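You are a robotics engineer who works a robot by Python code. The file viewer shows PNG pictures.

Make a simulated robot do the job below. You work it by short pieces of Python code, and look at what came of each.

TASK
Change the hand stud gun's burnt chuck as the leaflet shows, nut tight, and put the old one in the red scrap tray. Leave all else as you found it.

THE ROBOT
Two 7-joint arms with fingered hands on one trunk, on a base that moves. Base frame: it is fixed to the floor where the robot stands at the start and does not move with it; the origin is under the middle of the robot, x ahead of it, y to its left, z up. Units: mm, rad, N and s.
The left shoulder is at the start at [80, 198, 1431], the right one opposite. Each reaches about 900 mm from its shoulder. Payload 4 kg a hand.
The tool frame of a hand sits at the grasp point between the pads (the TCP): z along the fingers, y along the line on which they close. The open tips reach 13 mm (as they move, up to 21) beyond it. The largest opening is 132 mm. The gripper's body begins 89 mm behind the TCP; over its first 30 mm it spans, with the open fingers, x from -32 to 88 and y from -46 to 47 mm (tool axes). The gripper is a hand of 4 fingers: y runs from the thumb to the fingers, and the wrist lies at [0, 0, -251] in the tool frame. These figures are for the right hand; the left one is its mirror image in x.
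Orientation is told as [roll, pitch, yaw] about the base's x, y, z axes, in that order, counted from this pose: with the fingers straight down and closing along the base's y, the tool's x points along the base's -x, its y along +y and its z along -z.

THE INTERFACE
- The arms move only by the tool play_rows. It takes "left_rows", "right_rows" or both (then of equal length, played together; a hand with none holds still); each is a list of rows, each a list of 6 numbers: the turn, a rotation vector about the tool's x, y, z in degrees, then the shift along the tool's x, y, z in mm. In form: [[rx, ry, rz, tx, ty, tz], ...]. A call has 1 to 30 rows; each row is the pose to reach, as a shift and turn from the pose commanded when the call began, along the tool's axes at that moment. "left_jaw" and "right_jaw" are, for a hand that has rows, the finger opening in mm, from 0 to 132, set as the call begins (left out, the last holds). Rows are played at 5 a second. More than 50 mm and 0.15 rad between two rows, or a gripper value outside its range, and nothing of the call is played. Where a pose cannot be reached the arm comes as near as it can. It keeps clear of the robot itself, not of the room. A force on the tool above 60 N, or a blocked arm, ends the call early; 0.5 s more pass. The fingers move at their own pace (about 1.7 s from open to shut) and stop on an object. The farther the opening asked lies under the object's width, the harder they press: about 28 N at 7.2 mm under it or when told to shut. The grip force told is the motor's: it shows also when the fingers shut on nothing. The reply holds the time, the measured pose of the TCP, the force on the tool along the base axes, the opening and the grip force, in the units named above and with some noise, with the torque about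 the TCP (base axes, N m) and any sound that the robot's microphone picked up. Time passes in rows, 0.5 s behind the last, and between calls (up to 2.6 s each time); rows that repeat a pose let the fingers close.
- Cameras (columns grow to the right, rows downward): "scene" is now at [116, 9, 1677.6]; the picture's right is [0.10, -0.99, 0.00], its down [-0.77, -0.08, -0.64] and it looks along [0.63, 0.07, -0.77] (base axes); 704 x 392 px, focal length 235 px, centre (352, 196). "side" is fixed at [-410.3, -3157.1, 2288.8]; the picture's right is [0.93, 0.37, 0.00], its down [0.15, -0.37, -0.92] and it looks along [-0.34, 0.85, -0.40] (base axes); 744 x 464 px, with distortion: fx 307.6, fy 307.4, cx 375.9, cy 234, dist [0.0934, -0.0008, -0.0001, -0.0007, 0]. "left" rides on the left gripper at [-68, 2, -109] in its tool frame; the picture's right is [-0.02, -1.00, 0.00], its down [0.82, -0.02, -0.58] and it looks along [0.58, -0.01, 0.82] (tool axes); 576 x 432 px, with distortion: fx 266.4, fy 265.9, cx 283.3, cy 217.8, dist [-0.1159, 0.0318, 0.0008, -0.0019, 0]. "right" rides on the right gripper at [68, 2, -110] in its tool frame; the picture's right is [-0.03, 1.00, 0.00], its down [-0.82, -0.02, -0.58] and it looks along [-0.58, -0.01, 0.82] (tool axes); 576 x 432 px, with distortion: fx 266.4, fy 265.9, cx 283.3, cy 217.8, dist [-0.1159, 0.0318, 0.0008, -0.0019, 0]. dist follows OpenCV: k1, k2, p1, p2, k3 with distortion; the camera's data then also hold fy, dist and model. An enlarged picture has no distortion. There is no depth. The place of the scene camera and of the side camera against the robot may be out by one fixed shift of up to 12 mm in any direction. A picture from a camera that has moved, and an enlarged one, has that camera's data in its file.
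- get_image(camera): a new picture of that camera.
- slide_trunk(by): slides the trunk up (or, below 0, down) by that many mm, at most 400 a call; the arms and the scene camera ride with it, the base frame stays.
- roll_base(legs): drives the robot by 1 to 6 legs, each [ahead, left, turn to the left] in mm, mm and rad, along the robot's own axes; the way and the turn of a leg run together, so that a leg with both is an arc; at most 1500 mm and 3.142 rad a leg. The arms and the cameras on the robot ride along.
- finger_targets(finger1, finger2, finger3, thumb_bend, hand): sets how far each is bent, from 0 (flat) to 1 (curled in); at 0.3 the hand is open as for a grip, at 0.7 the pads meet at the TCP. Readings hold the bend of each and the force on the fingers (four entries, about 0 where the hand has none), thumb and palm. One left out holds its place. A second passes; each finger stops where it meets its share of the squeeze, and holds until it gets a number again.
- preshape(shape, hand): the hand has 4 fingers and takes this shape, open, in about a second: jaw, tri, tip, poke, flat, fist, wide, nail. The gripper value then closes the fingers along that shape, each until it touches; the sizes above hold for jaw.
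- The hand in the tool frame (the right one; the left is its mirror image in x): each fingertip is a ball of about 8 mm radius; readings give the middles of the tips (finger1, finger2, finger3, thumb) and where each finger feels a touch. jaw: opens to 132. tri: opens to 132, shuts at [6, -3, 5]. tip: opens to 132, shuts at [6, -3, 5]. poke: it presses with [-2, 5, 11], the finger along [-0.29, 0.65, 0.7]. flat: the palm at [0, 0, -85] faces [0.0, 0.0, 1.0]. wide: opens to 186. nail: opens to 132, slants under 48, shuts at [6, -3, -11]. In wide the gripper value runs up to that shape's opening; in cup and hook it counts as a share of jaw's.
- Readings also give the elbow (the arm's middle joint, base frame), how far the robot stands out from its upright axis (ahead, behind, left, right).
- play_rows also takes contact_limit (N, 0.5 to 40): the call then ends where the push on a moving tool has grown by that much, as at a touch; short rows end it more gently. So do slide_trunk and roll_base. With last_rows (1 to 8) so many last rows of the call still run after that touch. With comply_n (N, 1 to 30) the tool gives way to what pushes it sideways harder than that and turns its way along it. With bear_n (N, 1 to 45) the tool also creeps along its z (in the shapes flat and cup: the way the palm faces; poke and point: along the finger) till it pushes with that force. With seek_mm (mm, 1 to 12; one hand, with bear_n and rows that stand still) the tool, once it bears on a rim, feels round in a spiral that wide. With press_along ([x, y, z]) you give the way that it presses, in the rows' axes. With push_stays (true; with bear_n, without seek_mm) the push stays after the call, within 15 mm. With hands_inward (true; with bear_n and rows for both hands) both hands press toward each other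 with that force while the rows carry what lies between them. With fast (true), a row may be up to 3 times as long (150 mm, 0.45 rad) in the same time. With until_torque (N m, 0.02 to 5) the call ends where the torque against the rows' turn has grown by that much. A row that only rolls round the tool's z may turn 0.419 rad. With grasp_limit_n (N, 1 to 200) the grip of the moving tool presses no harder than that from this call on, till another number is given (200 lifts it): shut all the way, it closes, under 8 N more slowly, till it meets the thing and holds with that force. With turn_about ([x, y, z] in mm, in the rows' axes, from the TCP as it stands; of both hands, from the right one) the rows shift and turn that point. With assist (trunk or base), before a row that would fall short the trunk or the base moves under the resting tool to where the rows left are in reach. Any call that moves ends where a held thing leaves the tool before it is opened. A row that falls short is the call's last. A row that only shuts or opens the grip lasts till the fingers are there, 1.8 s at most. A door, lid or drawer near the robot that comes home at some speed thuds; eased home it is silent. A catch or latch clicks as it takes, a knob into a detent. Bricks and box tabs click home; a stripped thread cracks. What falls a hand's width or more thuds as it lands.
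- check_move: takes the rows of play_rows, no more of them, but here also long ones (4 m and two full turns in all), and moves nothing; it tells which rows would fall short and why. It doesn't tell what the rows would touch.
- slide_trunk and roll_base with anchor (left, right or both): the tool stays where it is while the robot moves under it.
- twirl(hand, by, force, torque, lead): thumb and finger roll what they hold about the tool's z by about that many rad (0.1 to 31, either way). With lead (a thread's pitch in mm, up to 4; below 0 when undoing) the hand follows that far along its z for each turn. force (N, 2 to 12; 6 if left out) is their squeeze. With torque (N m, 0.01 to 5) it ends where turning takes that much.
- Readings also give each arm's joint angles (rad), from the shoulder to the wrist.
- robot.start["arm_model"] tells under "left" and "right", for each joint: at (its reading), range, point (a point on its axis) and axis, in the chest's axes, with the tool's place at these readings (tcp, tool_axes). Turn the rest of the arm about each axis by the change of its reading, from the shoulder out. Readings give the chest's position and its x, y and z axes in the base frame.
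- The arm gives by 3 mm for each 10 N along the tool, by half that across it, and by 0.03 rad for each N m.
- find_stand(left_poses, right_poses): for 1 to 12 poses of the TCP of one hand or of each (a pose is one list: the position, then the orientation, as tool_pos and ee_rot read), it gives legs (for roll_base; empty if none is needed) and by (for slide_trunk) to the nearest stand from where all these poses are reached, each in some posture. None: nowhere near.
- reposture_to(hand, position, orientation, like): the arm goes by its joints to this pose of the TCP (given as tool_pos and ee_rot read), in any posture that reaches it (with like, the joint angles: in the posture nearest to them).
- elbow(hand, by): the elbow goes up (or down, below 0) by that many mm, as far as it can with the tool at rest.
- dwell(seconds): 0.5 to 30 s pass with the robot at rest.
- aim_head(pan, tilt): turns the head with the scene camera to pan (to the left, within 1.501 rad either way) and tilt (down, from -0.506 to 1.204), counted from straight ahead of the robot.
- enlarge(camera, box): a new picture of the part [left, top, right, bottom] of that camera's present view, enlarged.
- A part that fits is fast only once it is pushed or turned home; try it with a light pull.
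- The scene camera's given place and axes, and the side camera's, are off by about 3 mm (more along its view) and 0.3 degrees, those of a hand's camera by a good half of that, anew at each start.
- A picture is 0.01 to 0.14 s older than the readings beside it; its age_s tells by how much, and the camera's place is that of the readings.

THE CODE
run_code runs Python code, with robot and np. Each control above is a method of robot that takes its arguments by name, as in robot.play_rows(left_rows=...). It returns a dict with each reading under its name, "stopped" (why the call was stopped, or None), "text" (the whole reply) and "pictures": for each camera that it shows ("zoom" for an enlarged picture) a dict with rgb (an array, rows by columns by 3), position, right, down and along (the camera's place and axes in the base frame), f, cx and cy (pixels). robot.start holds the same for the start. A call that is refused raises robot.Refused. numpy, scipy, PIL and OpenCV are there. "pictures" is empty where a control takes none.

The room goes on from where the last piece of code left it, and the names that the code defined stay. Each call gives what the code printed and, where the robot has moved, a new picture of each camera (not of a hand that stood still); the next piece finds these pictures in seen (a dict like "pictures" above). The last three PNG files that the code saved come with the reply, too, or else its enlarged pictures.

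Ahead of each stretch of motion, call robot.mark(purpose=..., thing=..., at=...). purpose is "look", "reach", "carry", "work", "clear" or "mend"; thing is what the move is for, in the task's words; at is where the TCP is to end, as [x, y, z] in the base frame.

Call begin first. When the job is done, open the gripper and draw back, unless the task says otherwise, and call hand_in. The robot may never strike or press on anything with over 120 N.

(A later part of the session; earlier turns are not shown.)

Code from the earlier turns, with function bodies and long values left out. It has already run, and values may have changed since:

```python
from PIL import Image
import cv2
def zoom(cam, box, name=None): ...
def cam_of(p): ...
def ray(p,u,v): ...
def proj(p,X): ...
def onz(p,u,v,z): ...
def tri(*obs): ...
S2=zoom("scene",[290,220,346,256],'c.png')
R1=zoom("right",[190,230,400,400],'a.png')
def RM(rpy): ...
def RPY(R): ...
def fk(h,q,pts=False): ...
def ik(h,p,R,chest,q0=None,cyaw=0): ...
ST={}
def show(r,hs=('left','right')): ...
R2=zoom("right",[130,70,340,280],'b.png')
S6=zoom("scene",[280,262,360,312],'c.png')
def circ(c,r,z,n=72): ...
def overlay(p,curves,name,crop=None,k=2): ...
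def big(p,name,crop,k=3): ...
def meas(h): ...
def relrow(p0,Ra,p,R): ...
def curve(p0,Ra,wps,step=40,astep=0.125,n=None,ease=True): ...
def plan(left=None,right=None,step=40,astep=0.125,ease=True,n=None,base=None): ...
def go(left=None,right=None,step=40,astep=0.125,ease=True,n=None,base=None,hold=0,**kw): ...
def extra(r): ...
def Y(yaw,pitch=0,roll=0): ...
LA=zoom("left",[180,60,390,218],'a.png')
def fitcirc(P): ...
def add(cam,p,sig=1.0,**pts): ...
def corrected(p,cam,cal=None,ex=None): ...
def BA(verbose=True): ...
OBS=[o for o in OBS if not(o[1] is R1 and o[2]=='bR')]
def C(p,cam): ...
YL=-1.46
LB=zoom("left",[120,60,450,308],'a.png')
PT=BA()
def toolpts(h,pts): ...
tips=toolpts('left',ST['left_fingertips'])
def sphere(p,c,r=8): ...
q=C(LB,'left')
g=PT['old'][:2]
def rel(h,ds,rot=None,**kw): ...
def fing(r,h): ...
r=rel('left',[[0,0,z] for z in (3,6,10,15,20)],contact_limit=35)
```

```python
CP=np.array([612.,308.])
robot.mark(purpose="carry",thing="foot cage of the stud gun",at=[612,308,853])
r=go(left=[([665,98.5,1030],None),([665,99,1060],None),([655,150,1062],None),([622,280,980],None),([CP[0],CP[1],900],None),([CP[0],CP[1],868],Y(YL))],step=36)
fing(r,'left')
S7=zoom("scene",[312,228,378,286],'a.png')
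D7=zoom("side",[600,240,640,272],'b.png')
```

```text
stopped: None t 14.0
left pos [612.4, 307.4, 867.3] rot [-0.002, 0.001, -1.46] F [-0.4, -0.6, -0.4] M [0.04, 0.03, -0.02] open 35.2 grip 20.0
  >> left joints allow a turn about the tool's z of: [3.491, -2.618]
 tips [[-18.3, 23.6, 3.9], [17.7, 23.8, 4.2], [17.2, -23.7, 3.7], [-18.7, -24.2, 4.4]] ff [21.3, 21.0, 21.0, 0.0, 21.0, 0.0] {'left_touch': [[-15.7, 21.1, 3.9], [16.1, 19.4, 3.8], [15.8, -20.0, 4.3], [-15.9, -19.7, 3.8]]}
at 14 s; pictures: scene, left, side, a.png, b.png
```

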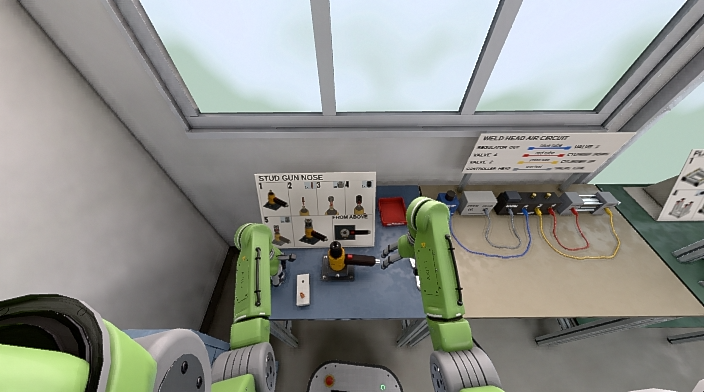

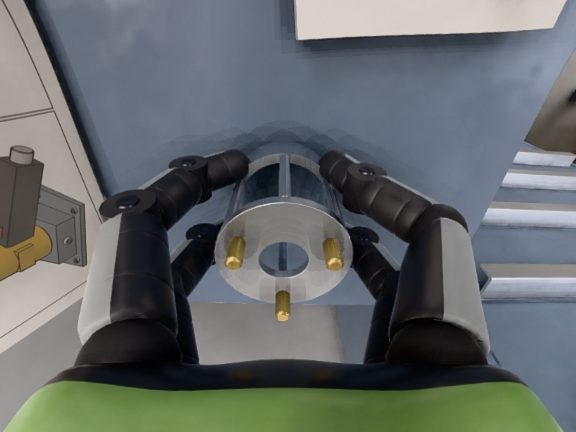

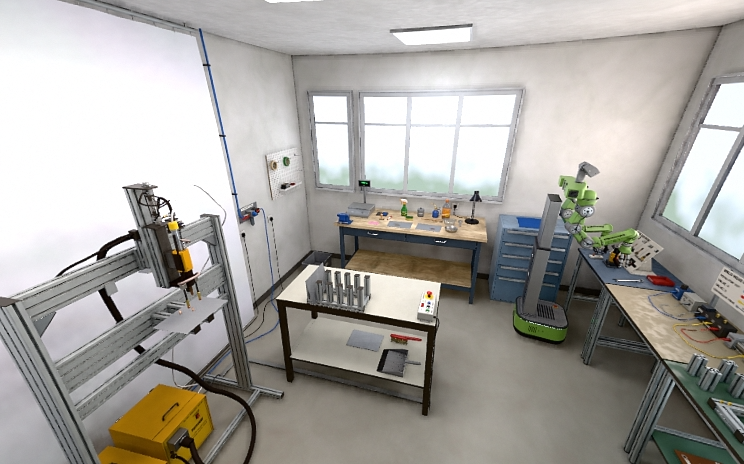

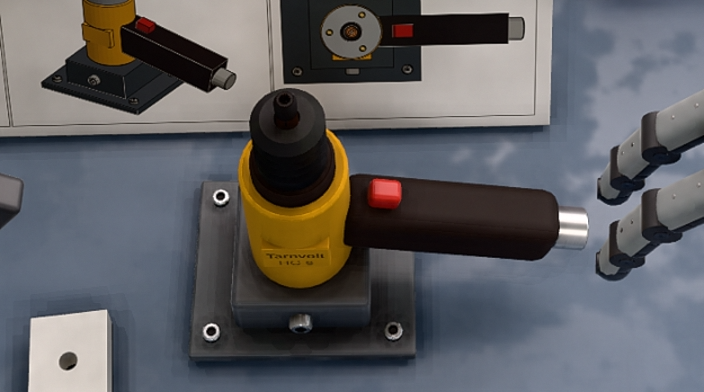

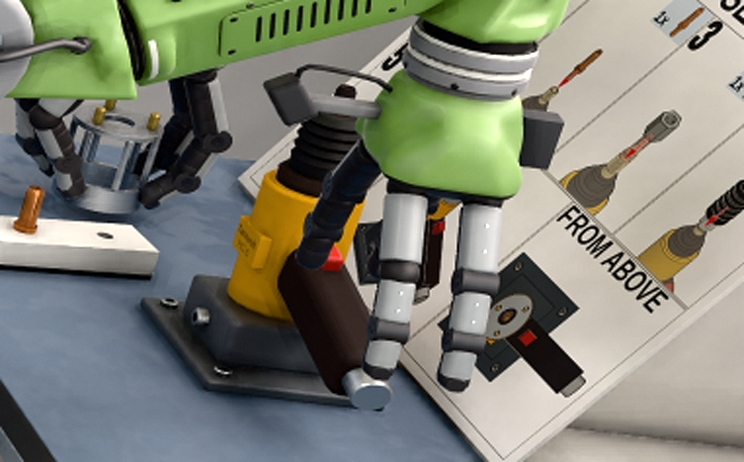

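```python
r=rel('left',[[0,0,-z] for z in (4,8,11,13,15,17,19,21,23)],contact_limit=4); fing(r,'left')
```

```text
stopped: stopped in row 5 (left hand): the force on the tool changed by as much as was asked; the commanded pose now lies on the row's line, as far along as the tool got t 15.5
left pos [612.1, 308.0, 859.7] rot [0.0, 0.001, -1.46] F [-1.0, 0.0, -0.2] M [-0.02, 0.06, 0.01] open 35.2 grip 21.1
  >> left joints allow a turn about the tool's z of: [3.491, -2.618]
  >> stopped in row 5 (left hand): the force on the tool changed by as much as was asked; the commanded pose now lies on the row's line, as far along as the tool got
 tips [[-18.3, 23.6, 3.9], [17.7, 23.8, 4.2], [17.2, -23.7, 3.7], [-18.7, -24.2, 4.4]] ff [22.4, 22.6, 22.8, 0.0, 22.7, 0.1] {'left_touch': [[-16.0, 20.2, 4.1], [16.3, 19.8, 4.2], [15.4, -20.3, 4.4], [-16.3, -19.7, 3.9]]}
at 15 s; pictures: scene, left, side
```

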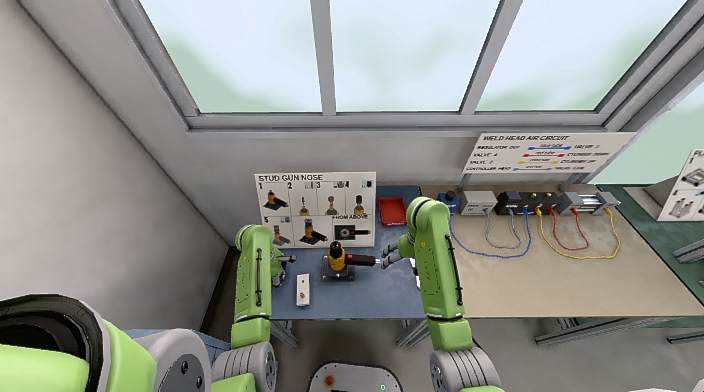

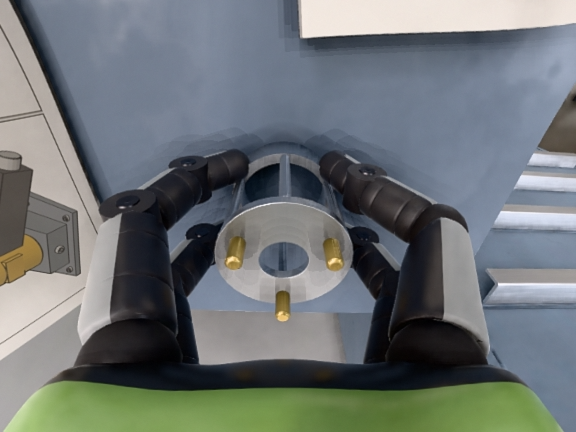

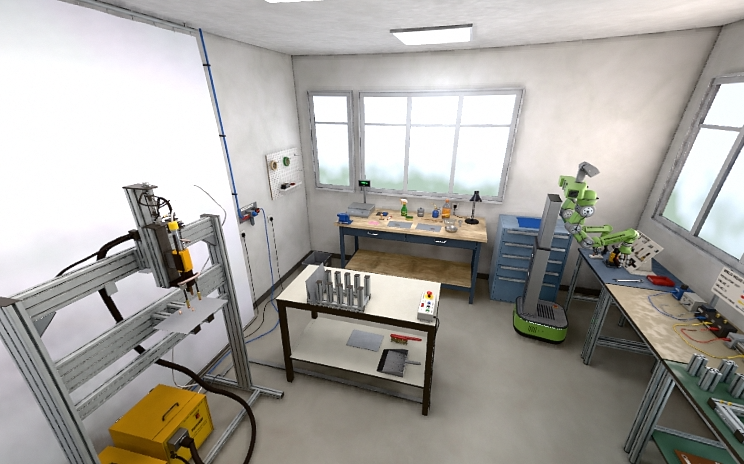

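```python
D8=zoom("side",[592,240,622,262],'a.png')
L8=zoom("left",[210,110,370,230],'b.png')
for z in (838,842,846): print(z,onz(C(D7,'side'),153,277,z),onz(C(S2,'scene'),378,326,z),onz(C(S6,'scene'),268,335,z))
```

```text
838 [626.7 204.1 838. ] [527.8 177.6 838. ] [528.5 177.4 838. ]
842 [623.9 194.9 842. ] [525.9 176.8 842. ] [527.5 176.6 842. ]
846 [621.  185.6 846. ] [524.  176.1 846. ] [526.5 175.8 846. ]
at 15 s; pictures: a.png, b.png
```

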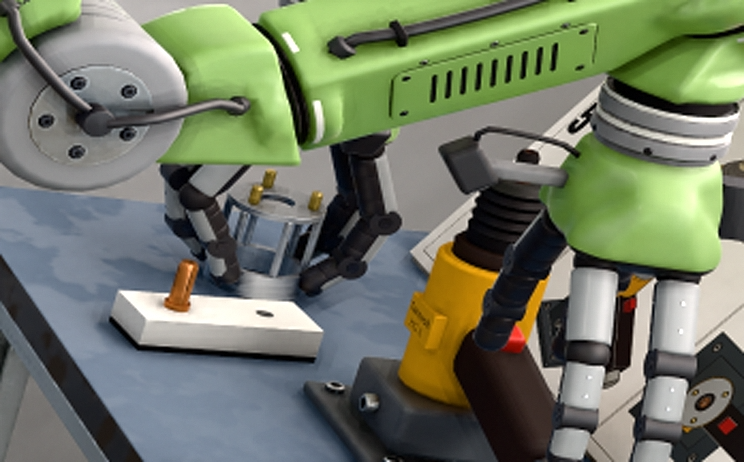

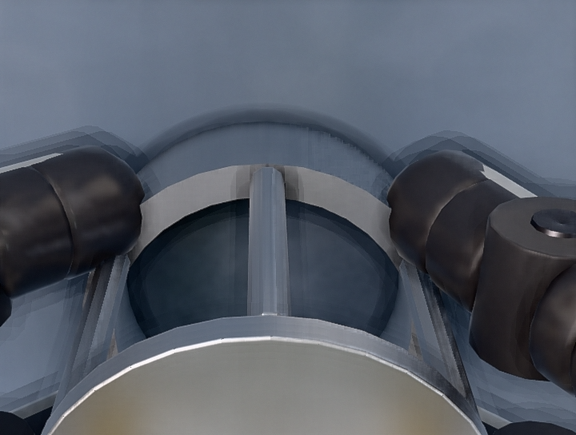

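```python
r=rel('left',[[0,0,0]]*3,bear_n=2); fing(r,'left')
CAGE_TABLE=meas('left')
L9=zoom("left",[210,110,370,230],'b.png')
```

```text
stopped: None t 16.6
left pos [611.7, 307.7, 859.2] rot [0.0, 0.001, -1.46] F [0.1, -0.6, 0.1] M [0.03, 0.02, 0.0] open 35.2 grip 20.9
  >> left joints allow a turn about the tool's z of: [3.491, -2.618]
 tips [[-18.3, 23.6, 3.9], [17.7, 23.8, 4.2], [17.2, -23.7, 3.7], [-18.7, -24.2, 4.4]] ff [22.2, 22.7, 22.7, 0.0, 22.7, 0.0] {'left_touch': [[-16.3, 19.7, 3.6], [16.0, 19.8, 3.7], [16.0, -20.4, 3.7], [-16.6, -19.9, 3.2]]}
at 17 s; pictures: scene, side, b.png
```

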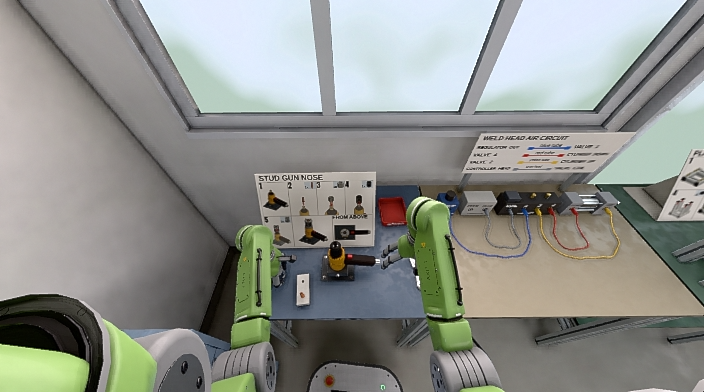

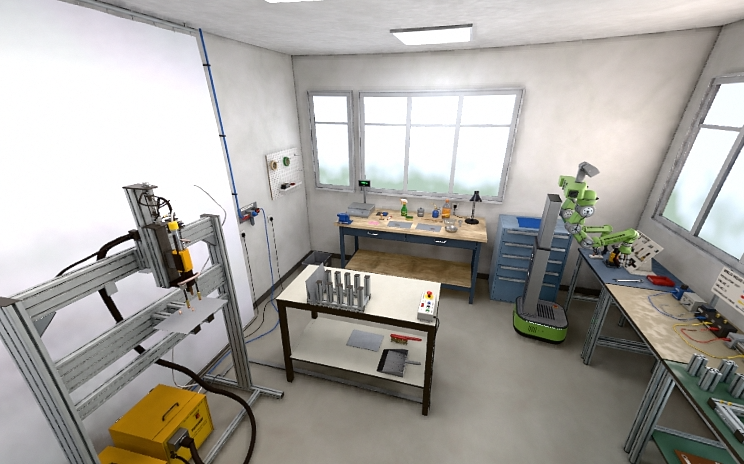

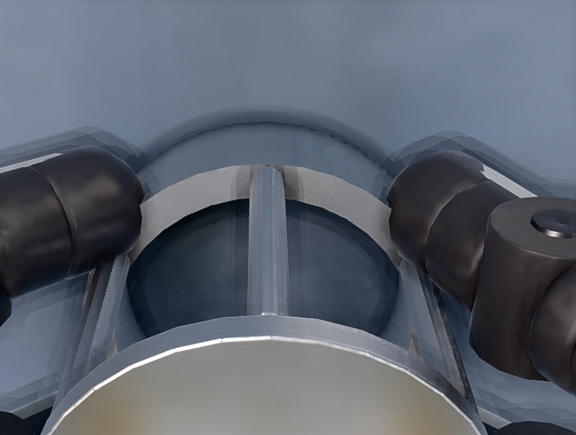

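```python
G=np.array([664.8,98.0]); YR=0.11
robot.mark(purpose="clear",thing="foot cage of the stud gun",at=[610,305,990])
r=rel('left',[[0,0,0]]*3,left_jaw=76)
Lc=zoom("left",[150,100,420,340])
robot.mark(purpose="reach",thing="bellows of the stud gun",at=[665,98,1005])
r=go(left=[([612,308,900],None),([612,308,940],None),([606,305,1000],Y(YL))],
     right=[([648,-105,1040],None),([660,10,1064],None),([G[0],G[1],1062],Y(YR))],right_jaw=70)
RA=zoom("right",[190,70,380,212],'a.png')
```

```text
stopped: None t 19.1
left pos [612.1, 309.0, 856.1] rot [0.0, 0.001, -1.46] F [0.4, -0.7, -0.1] M [-0.01, -0.02, 0.04] open 74.9 grip 0.1
  >> left joints allow a turn about the tool's z of: [3.491, -2.618]
stopped: None t 21.2
left pos [605.8, 303.6, 1000.6] rot [0.0, 0.001, -1.46] F [0.7, 0.7, -0.2] M [0.02, -0.05, 0.01] open 75.0 grip 0.1
right pos [664.4, 101.2, 1063.4] rot [-0.003, 0.001, 0.111] F [0.1, -0.1, 0.7] M [-0.02, -0.02, 0.0] open 70.4 grip 0.1
  >> left joints allow a turn about the tool's z of: [4.014, -2.094]
  >> right joints allow a turn about the tool's z of: [2.094, -4.363]
at 21 s; pictures: scene, right, left, side, a.png
```

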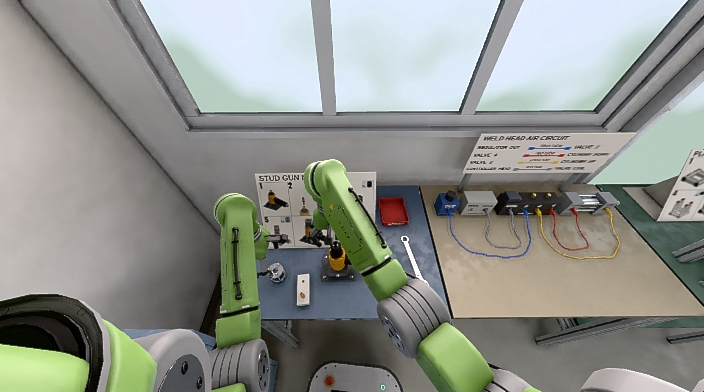

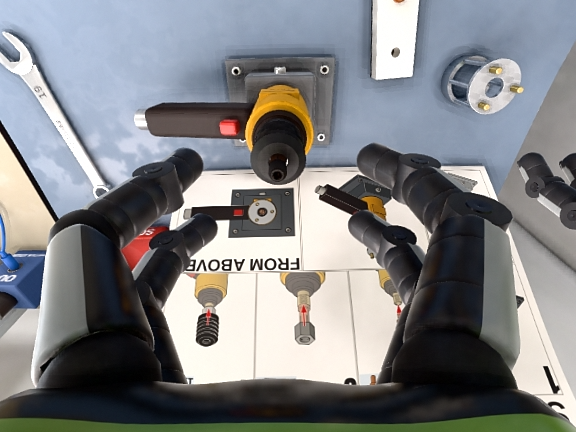

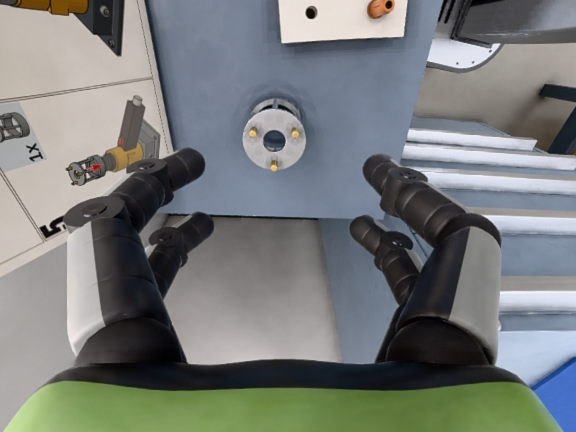

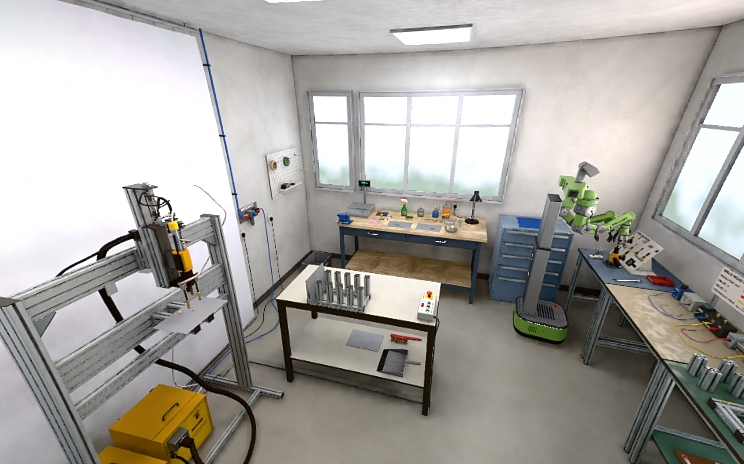

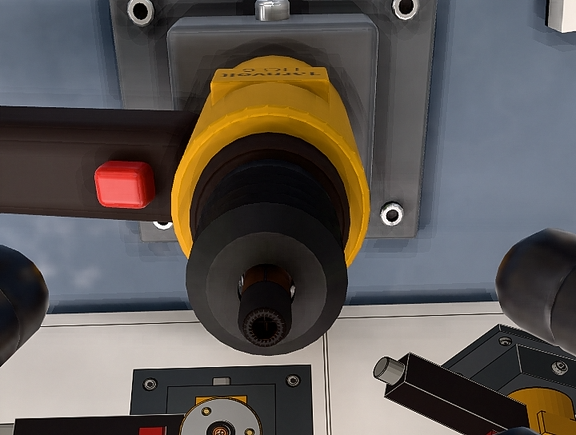

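```python
add('right',RA,old=(264,327),bR=(140,10),bL=(405,7),bFL=(391,213))
RA2=zoom("right",[350,0,540,142],'b.png')
add('scene',S7,old=(285,99),bL=(211,332),bR=(394,331),bFL=(221,198),hole=(68,361))
OBS=[o for o in OBS if o[2]!='bFR']
PT=BA()
g=PT['old'][:2]
overlay(C(RA,'right'),[circ(g,27,967),circ(g,20,967),circ(g,20,978),circ(g,17,1012),circ(g,13,1016)],'a.png',(150,60,400,380),3)
overlay(C(D7,'side'),[circ(g,27,967),circ(g,20,967),circ(g,20,978),circ(g,17,1012),circ(g,13,1016)],'c.png',(240,70,400,230),4)
```

```text
scene [-2.3 -4.1  5.1] [-0.12, -0.1, -0.39]
side [ 2.1 -0.4 -3.3] [-0.02, -0.11, 0.01]
left [ 0.3 -1.  -1.7] [-0.09, -0.01, 0.01]
right [1.  0.5 1.2] [0.05, -0.05, 0.04]
bFL [695.8 150.2 854.1] [1.2 0.7 2.7]
bL [622.2 143.  850.7] [0.6 0.6 1.3]
bR [631.8  47.5 850.8] [0.6 0.6 1.3]
cFL [616.4 236.9 860.9] [0.6 0.6 1.4]
cFR [624.6 197.6 861.1] [0.6 0.6 1.5]
cNL [519.2 215.5 860.9] [0.6 0.6 1.4]
cNR [527.7 176.8 861. ] [0.5 0.6 1.4]
hole [596.5 211.9 861.1] [0.5 0.6 1.3]
j1 [ 620.8 -225.3  842.5] [0.9 1.  1.7]
j2 [ 608.7 -206.2  843.6] [0.9 0.9 1.7]
j3 [ 635.1 -212.4  847.1] [1.  1.  1.8]
j4 [ 634.6 -201.2  844.9] [1.  1.  1.8]
new [547.8 201.3 892. ] [0.5 0.6 1.3]
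old [ 665.1   99.  1032.8] [0.6 0.6 1.1]
pinF [ 682.5   91.7 1033.3] [0.6 0.7 1.2]
pinL [ 662.9  118.2 1033.8] [0.6 0.7 1.2]
pinN [ 649.8   88.2 1033.1] [0.5 0.6 1.1]
ring [ 803.6 -150.1  850. ] [1.1 1.  1.4]
rms 0.5029268141552173 max 2.0388837204290553
at 21 s; pictures: b.png, a.png, c.png
```

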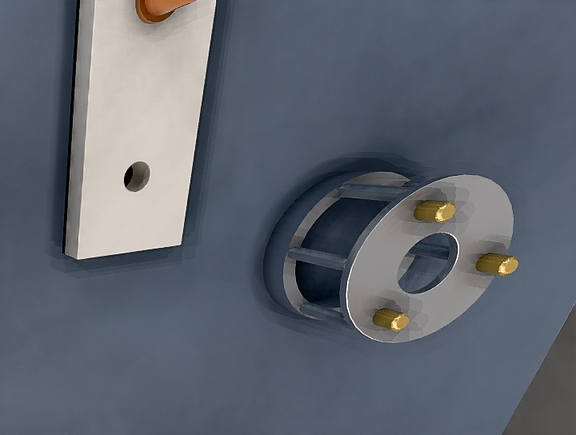

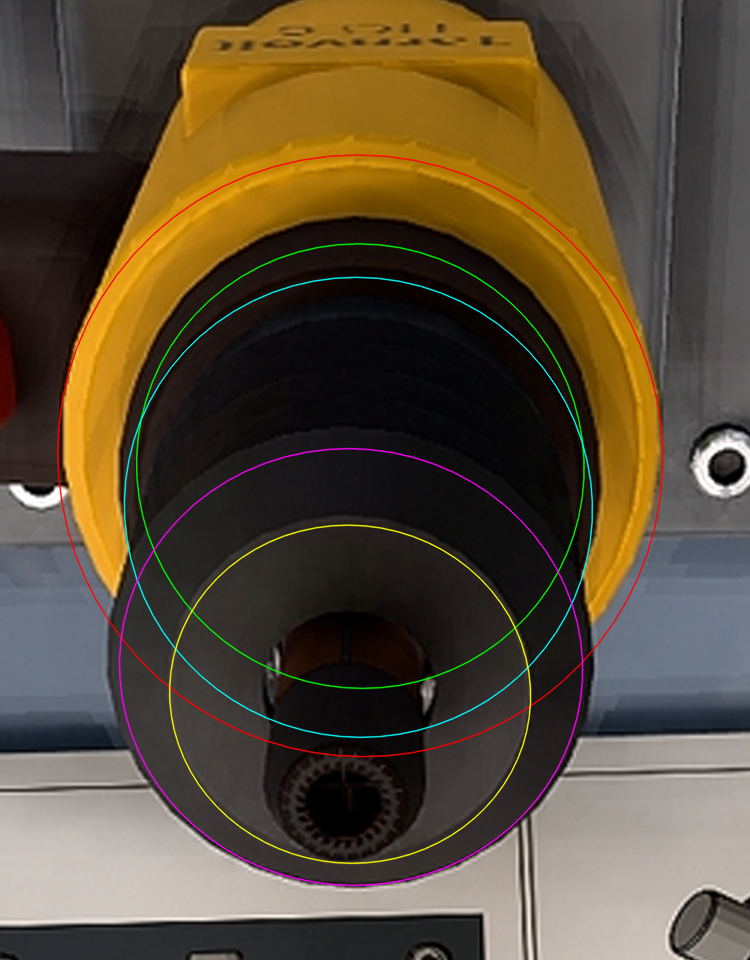

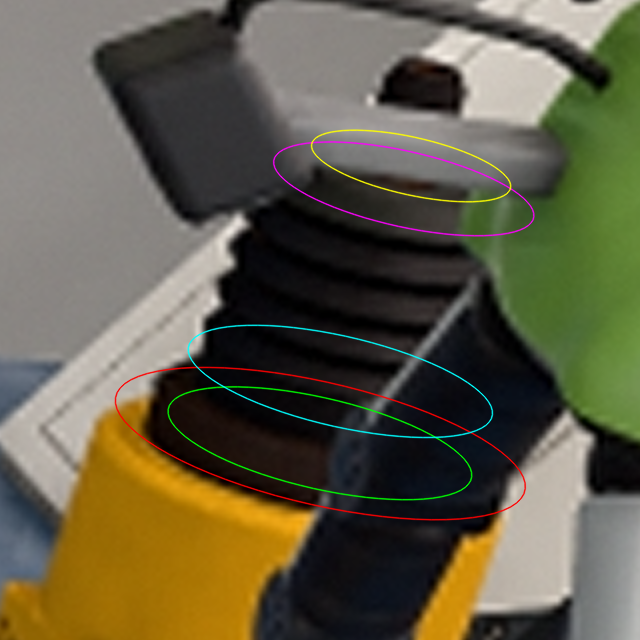

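```python
r=go(right=[([665,98.6,1040],Y(YR)),([665,98.6,1002],Y(YR))],step=22,right_jaw=52)
RB=zoom("right",[130,70,440,302],'a.png')
q=C(RB,'right'); tips=toolpts('right',ST['right_fingertips'])
overlay(q,[circ(g,17.5,z) for z in (1012,997,980)]+[sphere(q,t) for t in tips],'a.png',k=2)
```

```text
stopped: None t 23.2
right pos [666.1, 96.8, 1000.9] rot [-0.001, 0.004, 0.114] F [0.0, 0.2, -1.0] M [0.01, 0.0, -0.01] open 52.5 grip 0.0
  >> right joints allow a turn about the tool's z of: [1.92, -4.363]
at 23 s; pictures: scene, right, side, a.png
```

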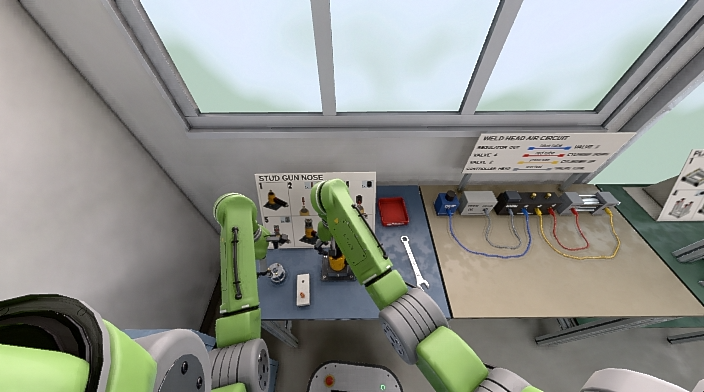

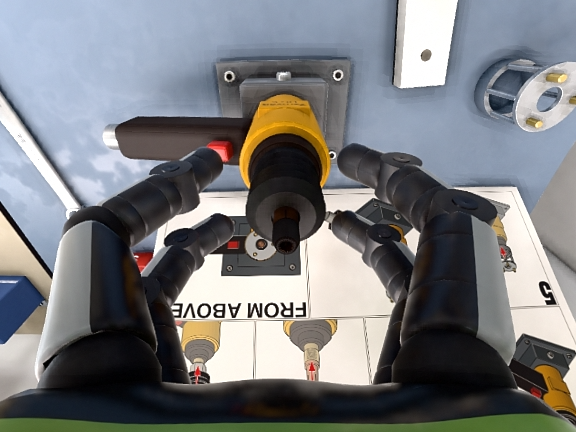

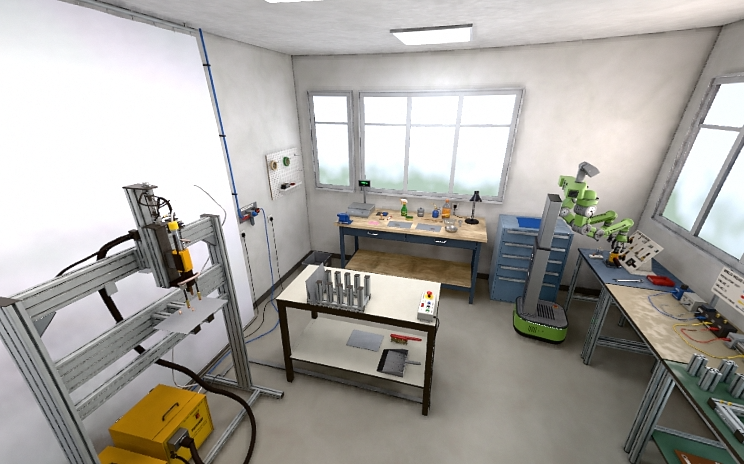

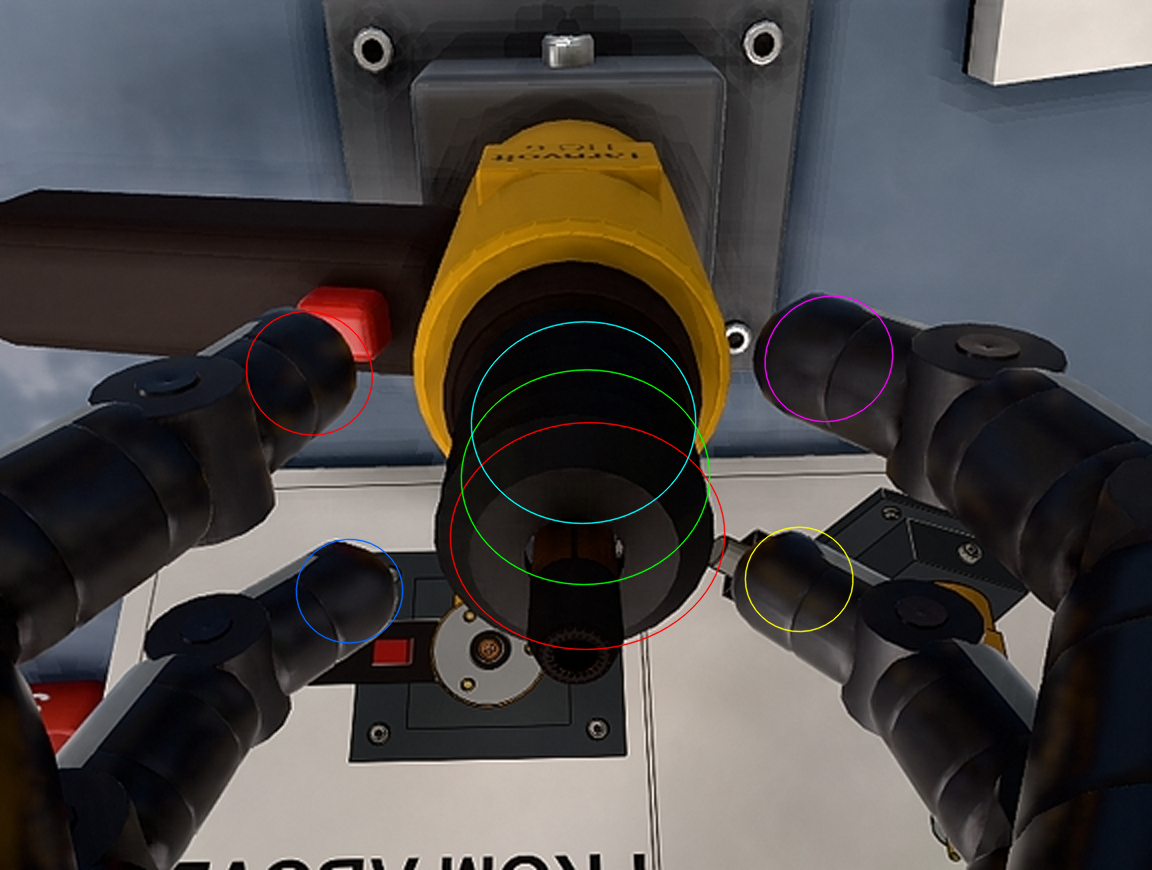

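```python
r=rel('right',[[-0.8,2.0,0]]*5,right_jaw=0,grasp_limit_n=14); fing(r,'right')
BEL_SEAT=meas('right'); RBseat=zoom("right",[170,100,400,272],'a.png')
```

```text
stopped: None t 24.7
right pos [666.4, 98.5, 1000.3] rot [-0.001, 0.004, 0.114] F [-0.4, 1.0, -0.1] M [0.04, 0.01, -0.02] open 17.9 grip 0.0
  >> right joints allow a turn about the tool's z of: [1.92, -4.363]
 tips [[18.0, 16.4, 5.9], [-18.1, 15.3, 4.9], [-18.5, -16.6, 5.6], [17.4, -16.9, 4.6]] ff [0.7, 0.1, 0.1, 0.0, 0.1, 0.0] {'right_touch': [[12.7, 9.7, 5.2], None, None, None]}
at 25 s; pictures: scene, right, side, a.png
```

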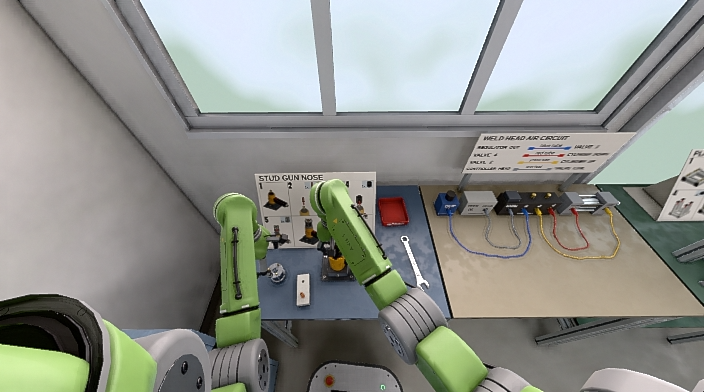

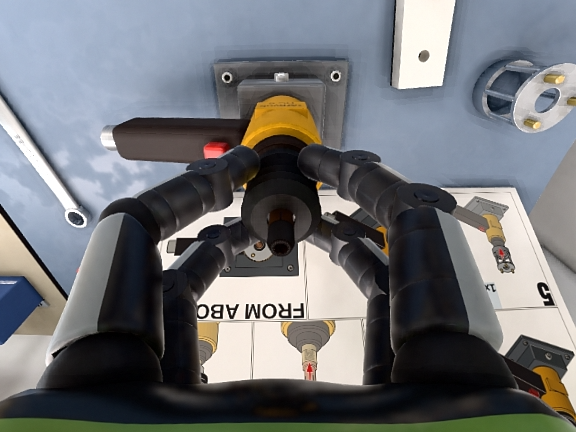

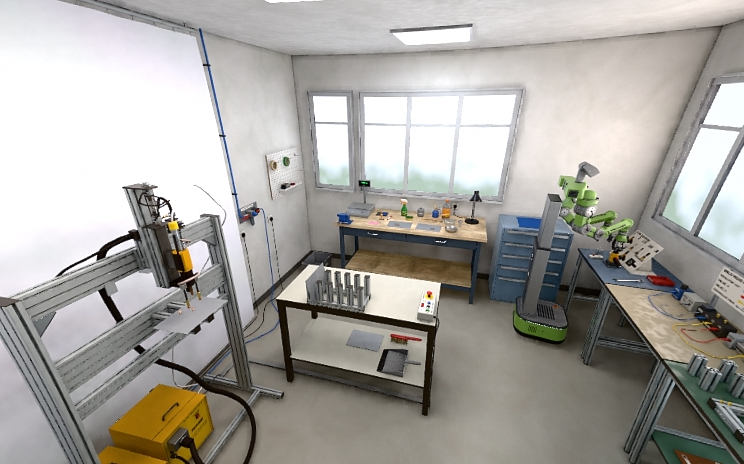

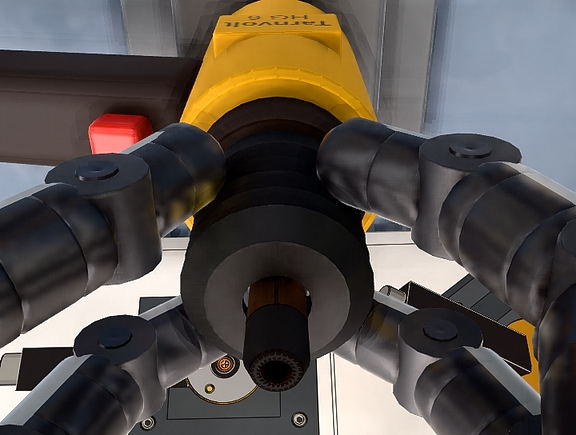

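```python
RBseat=zoom("right",[170,100,400,272],'b.png')
robot.mark(purpose="work",thing="bellows of the stud gun",at=[665,98,1020])
r=rel('right',[[0,0,z] for z in (0,2,5,9,14,19)],contact_limit=28); fing(r,'right')
RC=zoom("right",[170,100,400,272],'a.png')
```

```text
stopped: None t 26.4
right pos [666.8, 97.9, 1019.2] rot [-0.001, 0.004, 0.114] F [0.2, -0.5, 0.3] M [0.01, -0.01, -0.03] open 13.6 grip 9.9
  >> right joints allow a turn about the tool's z of: [2.094, -4.363]
  >> heard: pop
 tips [[18.0, 13.1, 5.2], [-18.3, 11.4, 4.2], [-17.9, -12.7, 4.1], [19.5, -13.4, 3.2]] ff [10.0, 7.6, 8.0, 0.0, 8.4, 0.0] {'right_touch': [[14.8, 8.9, 5.4], [-14.6, 8.1, 3.7], [-12.7, -9.6, 3.0], [14.8, -9.6, 3.9]]}
at 26 s; pictures: scene, right, side, b.png, a.png
```

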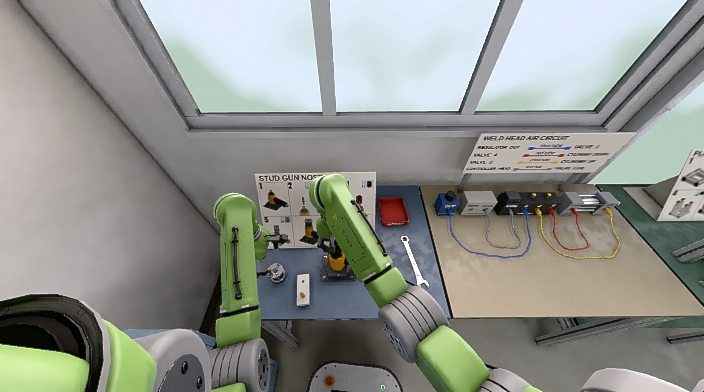

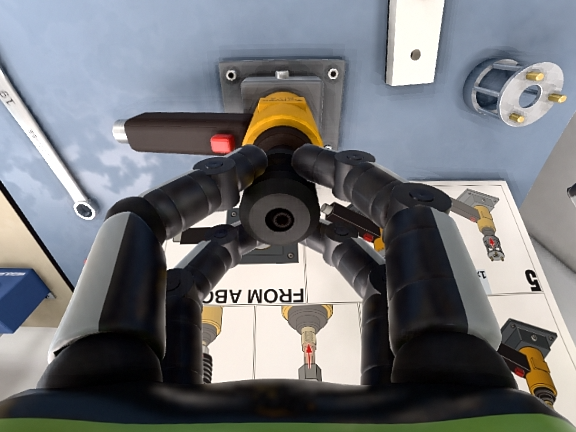

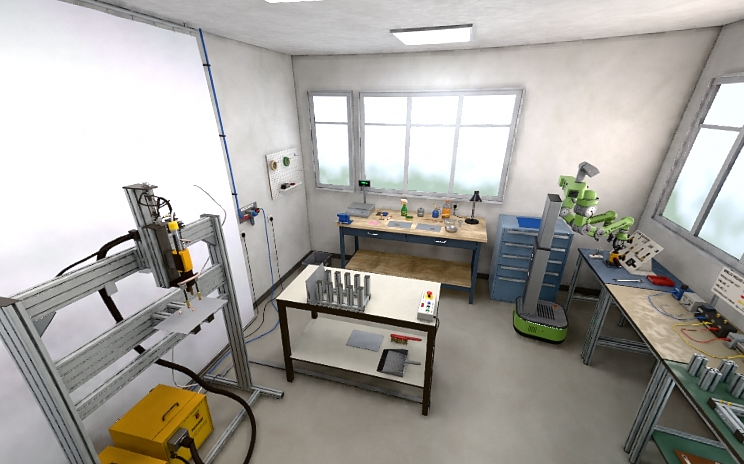

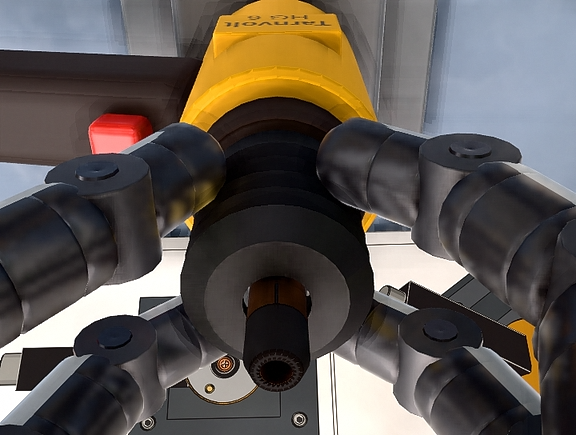

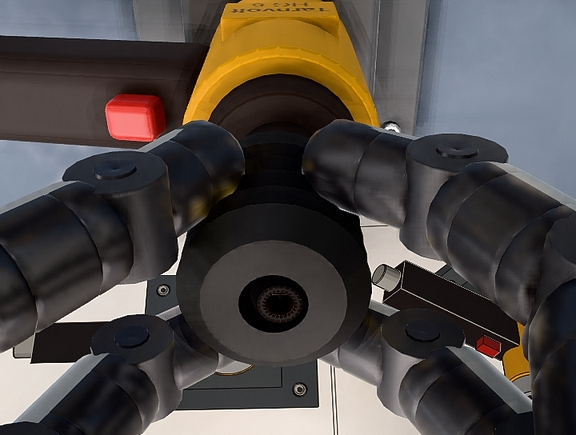

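```python
BP=np.array([562.,-5.])
robot.mark(purpose="carry",thing="bellows of the stud gun",at=[562,-5,865])
r=go(right=[([666,98.3,1045],None),([665.5,98.3,1070],None),([635,68,1072],None),([575,8,985],None),([BP[0],BP[1],915],None),([BP[0],BP[1],880],Y(YR))],step=34)
fing(r,'right')
r=rel('right',[[0,0,-z] for z in (4,8,11,13,15,17,19,21,23)],contact_limit=3); fing(r,'right')
S9=zoom("scene",[318,232,366,268],'a.png')
D9=zoom("side",[600,240,640,272],'b.png')
```

```text
stopped: None t 29.1
right pos [559.4, -4.4, 879.3] rot [0.001, -0.001, 0.103] F [0.3, 0.0, -0.4] M [-0.02, -0.02, 0.01] open 13.6 grip 9.9
  >> right joints allow a turn about the tool's z of: [1.571, -4.538]
 tips [[17.1, 11.4, 3.2], [-17.5, 9.0, 4.6], [-18.2, -10.1, 3.4], [19.5, -13.4, 3.2]] ff [15.1, 10.8, 11.5, 0.0, 12.4, 0.0] {'right_touch': [[13.8, 8.9, 4.2], [-12.2, 7.1, 3.7], [-13.1, -8.5, 4.2], [15.8, -10.0, 4.6]]}
stopped: stopped in row 7 (right hand): the force on the tool changed by as much as was asked; the commanded pose now lies on the row's line, as far along as the tool got t 30.9
right pos [561.1, -3.9, 866.2] rot [0.001, -0.001, 0.105] F [-0.8, 0.0, 0.2] M [0.0, 0.0, -0.02] open 14.2 grip 12.5
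  >> right joints allow a turn about the tool's z of: [1.571, -4.538]
  >> stopped in row 7 (right hand): the force on the tool changed by as much as was asked; the commanded pose now lies on the row's line, as far along as the tool got
 tips [[17.1, 11.4, 3.2], [-17.5, 9.0, 4.6], [-18.5, -9.8, 4.6], [19.5, -13.4, 3.2]] ff [15.6, 10.4, 14.3, 0.1, 14.4, 0.1] {'right_touch': [[14.1, 9.4, 4.3], [-12.8, 7.0, 4.4], [-13.5, -7.6, 4.4], [15.7, -9.9, 3.6]]}
at 31 s; pictures: scene, right, side, a.png, b.png
```

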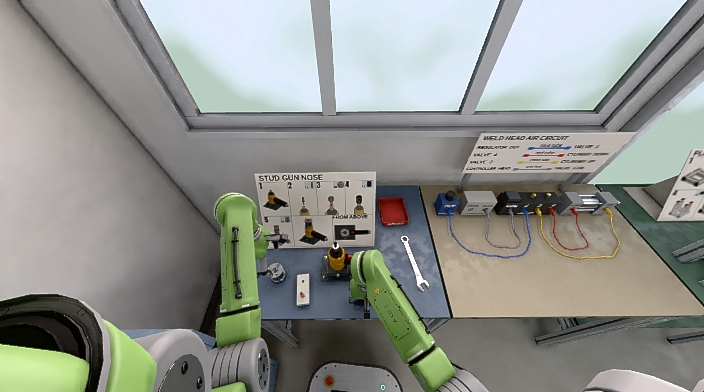

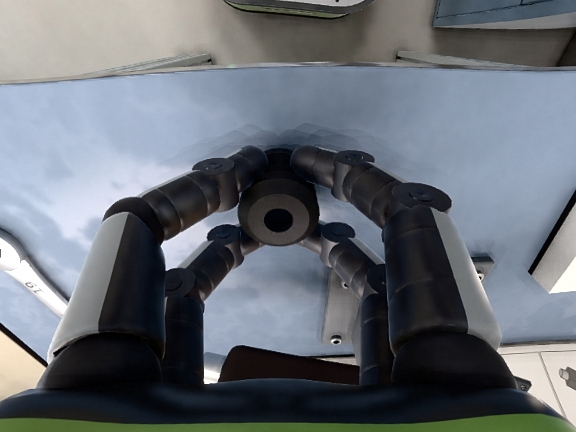

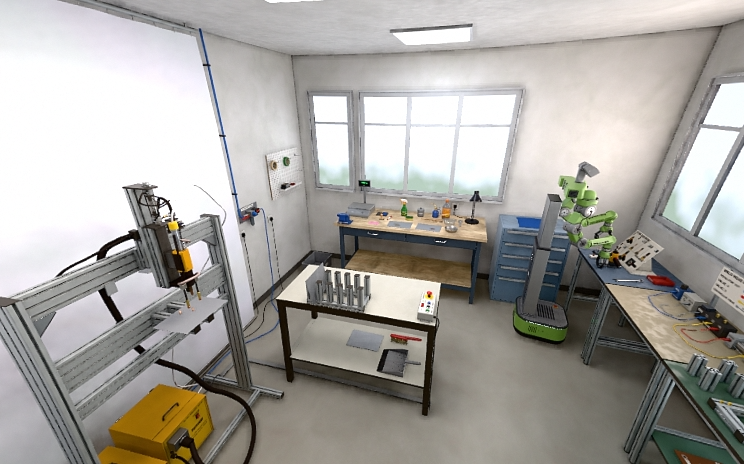

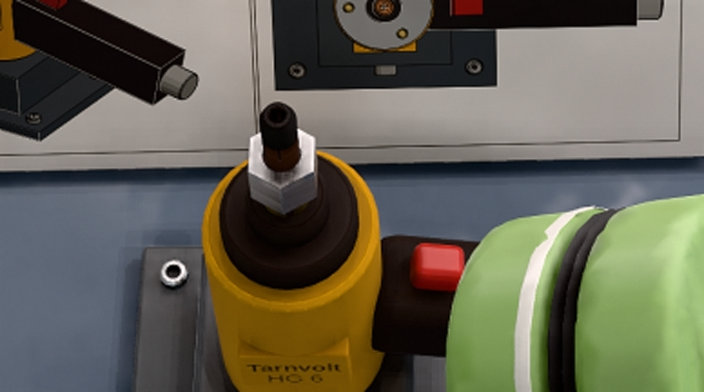

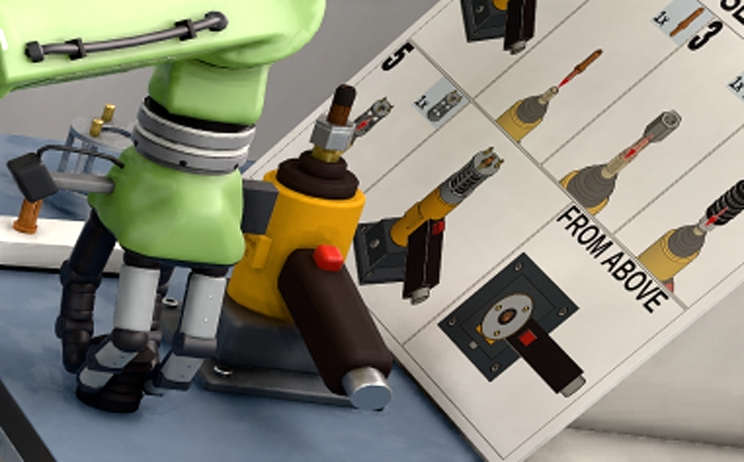

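```python
BEL_TABLE=meas('right')
def hexa(c,af,z,a0):
    a=np.radians(a0)+np.arange(7)*np.pi/3; r=af/np.sqrt(3)
    return np.stack([c[0]+r*np.cos(a),c[1]+r*np.sin(a),np.full(7,float(z))],1)
def prism(c,af,z0,z1,a0):
    A=hexa(c,af,z0,a0); B=hexa(c,af,z1,a0); P=[]
    for i in range(6): P+= [A[i],B[i],B[i+1],A[i+1]]
    return [np.array(P)]
g=PT['old'][:2]
big(S9,'a.png',(210,85,360,250),5)
overlay(C(S9,'scene'),[hexa(g,19,1012,6),hexa(g,19,998,6),circ(g,4,1032.8)],'b.png',(210,85,360,250),5)
overlay(C(D9,'side'),[hexa(g,19,1012,6),hexa(g,19,998,6),circ(g,4,1032.8),circ(g,14,985),circ(g,21,977)],'c.png',(260,70,380,220),5)
```

```text
at 31 s; pictures: a.png, b.png, c.png
```

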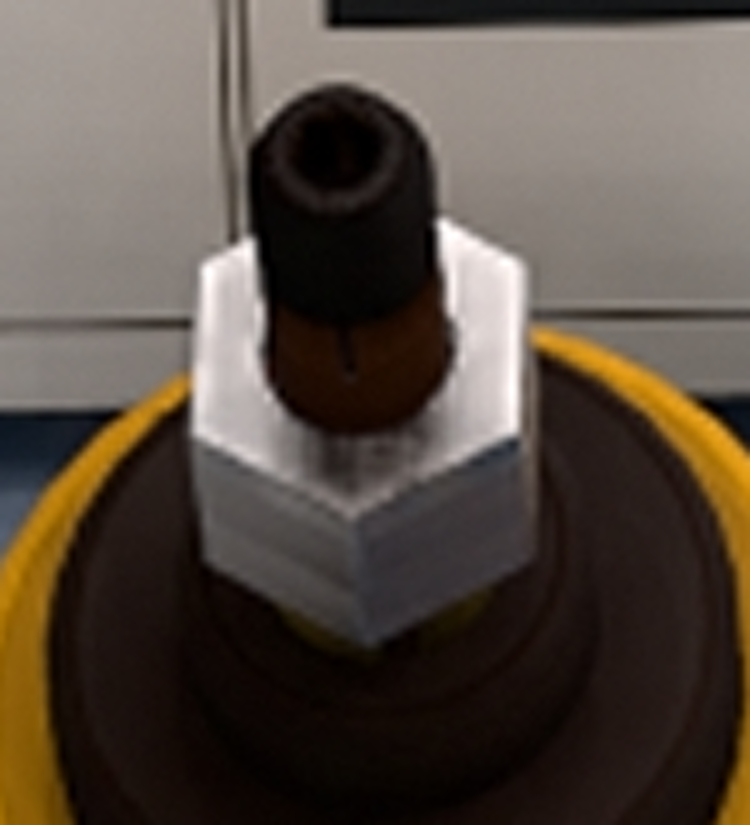

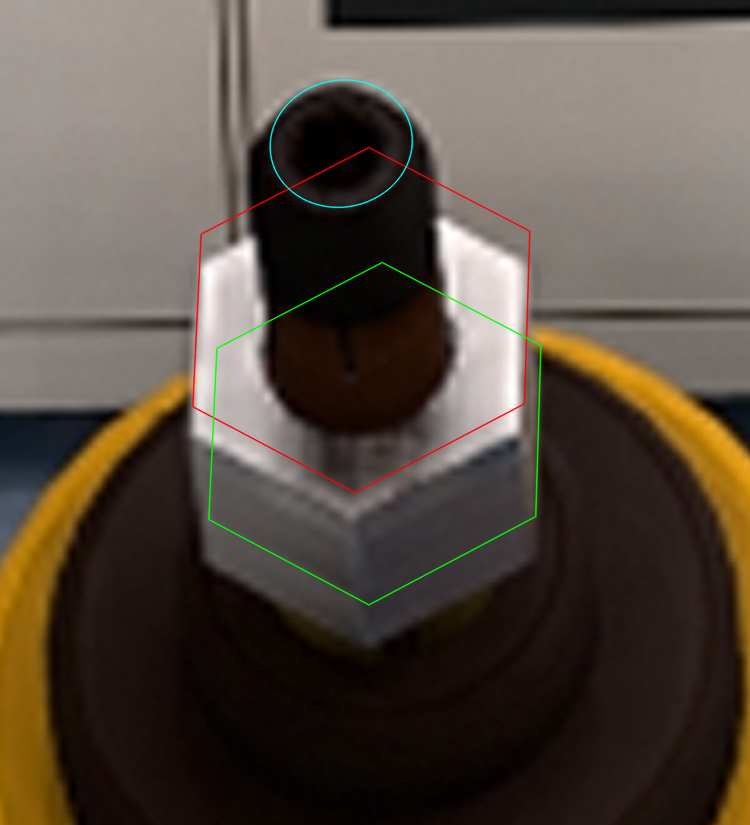

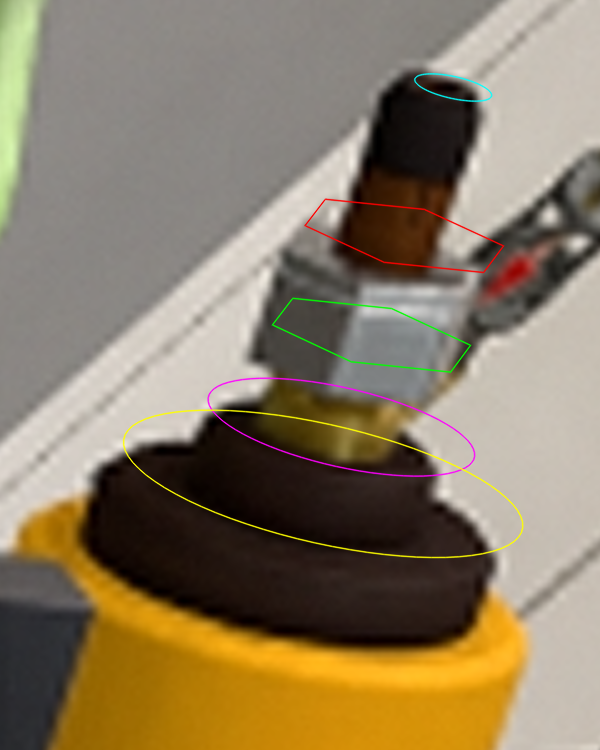

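```python
def rectify(p,c,z,w,h,s,yaw=0,name=None,curves=()):
    """top view: up = direction yaw, s px/mm, w,h in mm"""
    e1=np.array([np.cos(yaw),np.sin(yaw),0]); e2=np.array([np.sin(yaw),-np.cos(yaw),0])
    W,H=int(w*s),int(h*s); uu,vv=np.meshgrid((np.arange(W)-W/2)/s,(np.arange(H)-H/2)/s)
    c3=np.array([c[0],c[1],z]); X=c3+uu.reshape(-1,1)*e2-vv.reshape(-1,1)*e1
    uv=proj(p,X).reshape(H,W,2).astype(np.float32)
    im=cv2.remap(p['rgb'],uv[...,0],uv[...,1],cv2.INTER_CUBIC)
    cols=[(255,0,0),(0,255,0),(0,255,255),(255,0,255),(255,255,0)]
    for i,cu in enumerate(curves):
        d=np.array(cu)-c3; px=np.stack([d@e2*s+W/2,-d@e1*s+H/2],1)
        cv2.polylines(im,[np.round(px*16).astype(np.int32)],False,cols[i%5],1,cv2.LINE_AA,4)
    if name: Image.fromarray(im).save(name)
    return im
S10=zoom("scene",[372,230,488,295])
S11=zoom("scene",[392,230,422,250],'b.png')
D10=zoom("side",[612,272,648,288],'c.png')
SPY=np.arctan2(-150.1+211,803.6-620)
ims=[rectify(C(p,c),(710,-181),847,70,240,4,SPY) for p,c in((S10,'scene'),(R2,'right'),(R1,'right'))]
Image.fromarray(np.hstack(ims)).save('a.png'); print(SPY)
```

```text
0.3202792459928897
at 31 s; pictures: b.png, c.png, a.png
```

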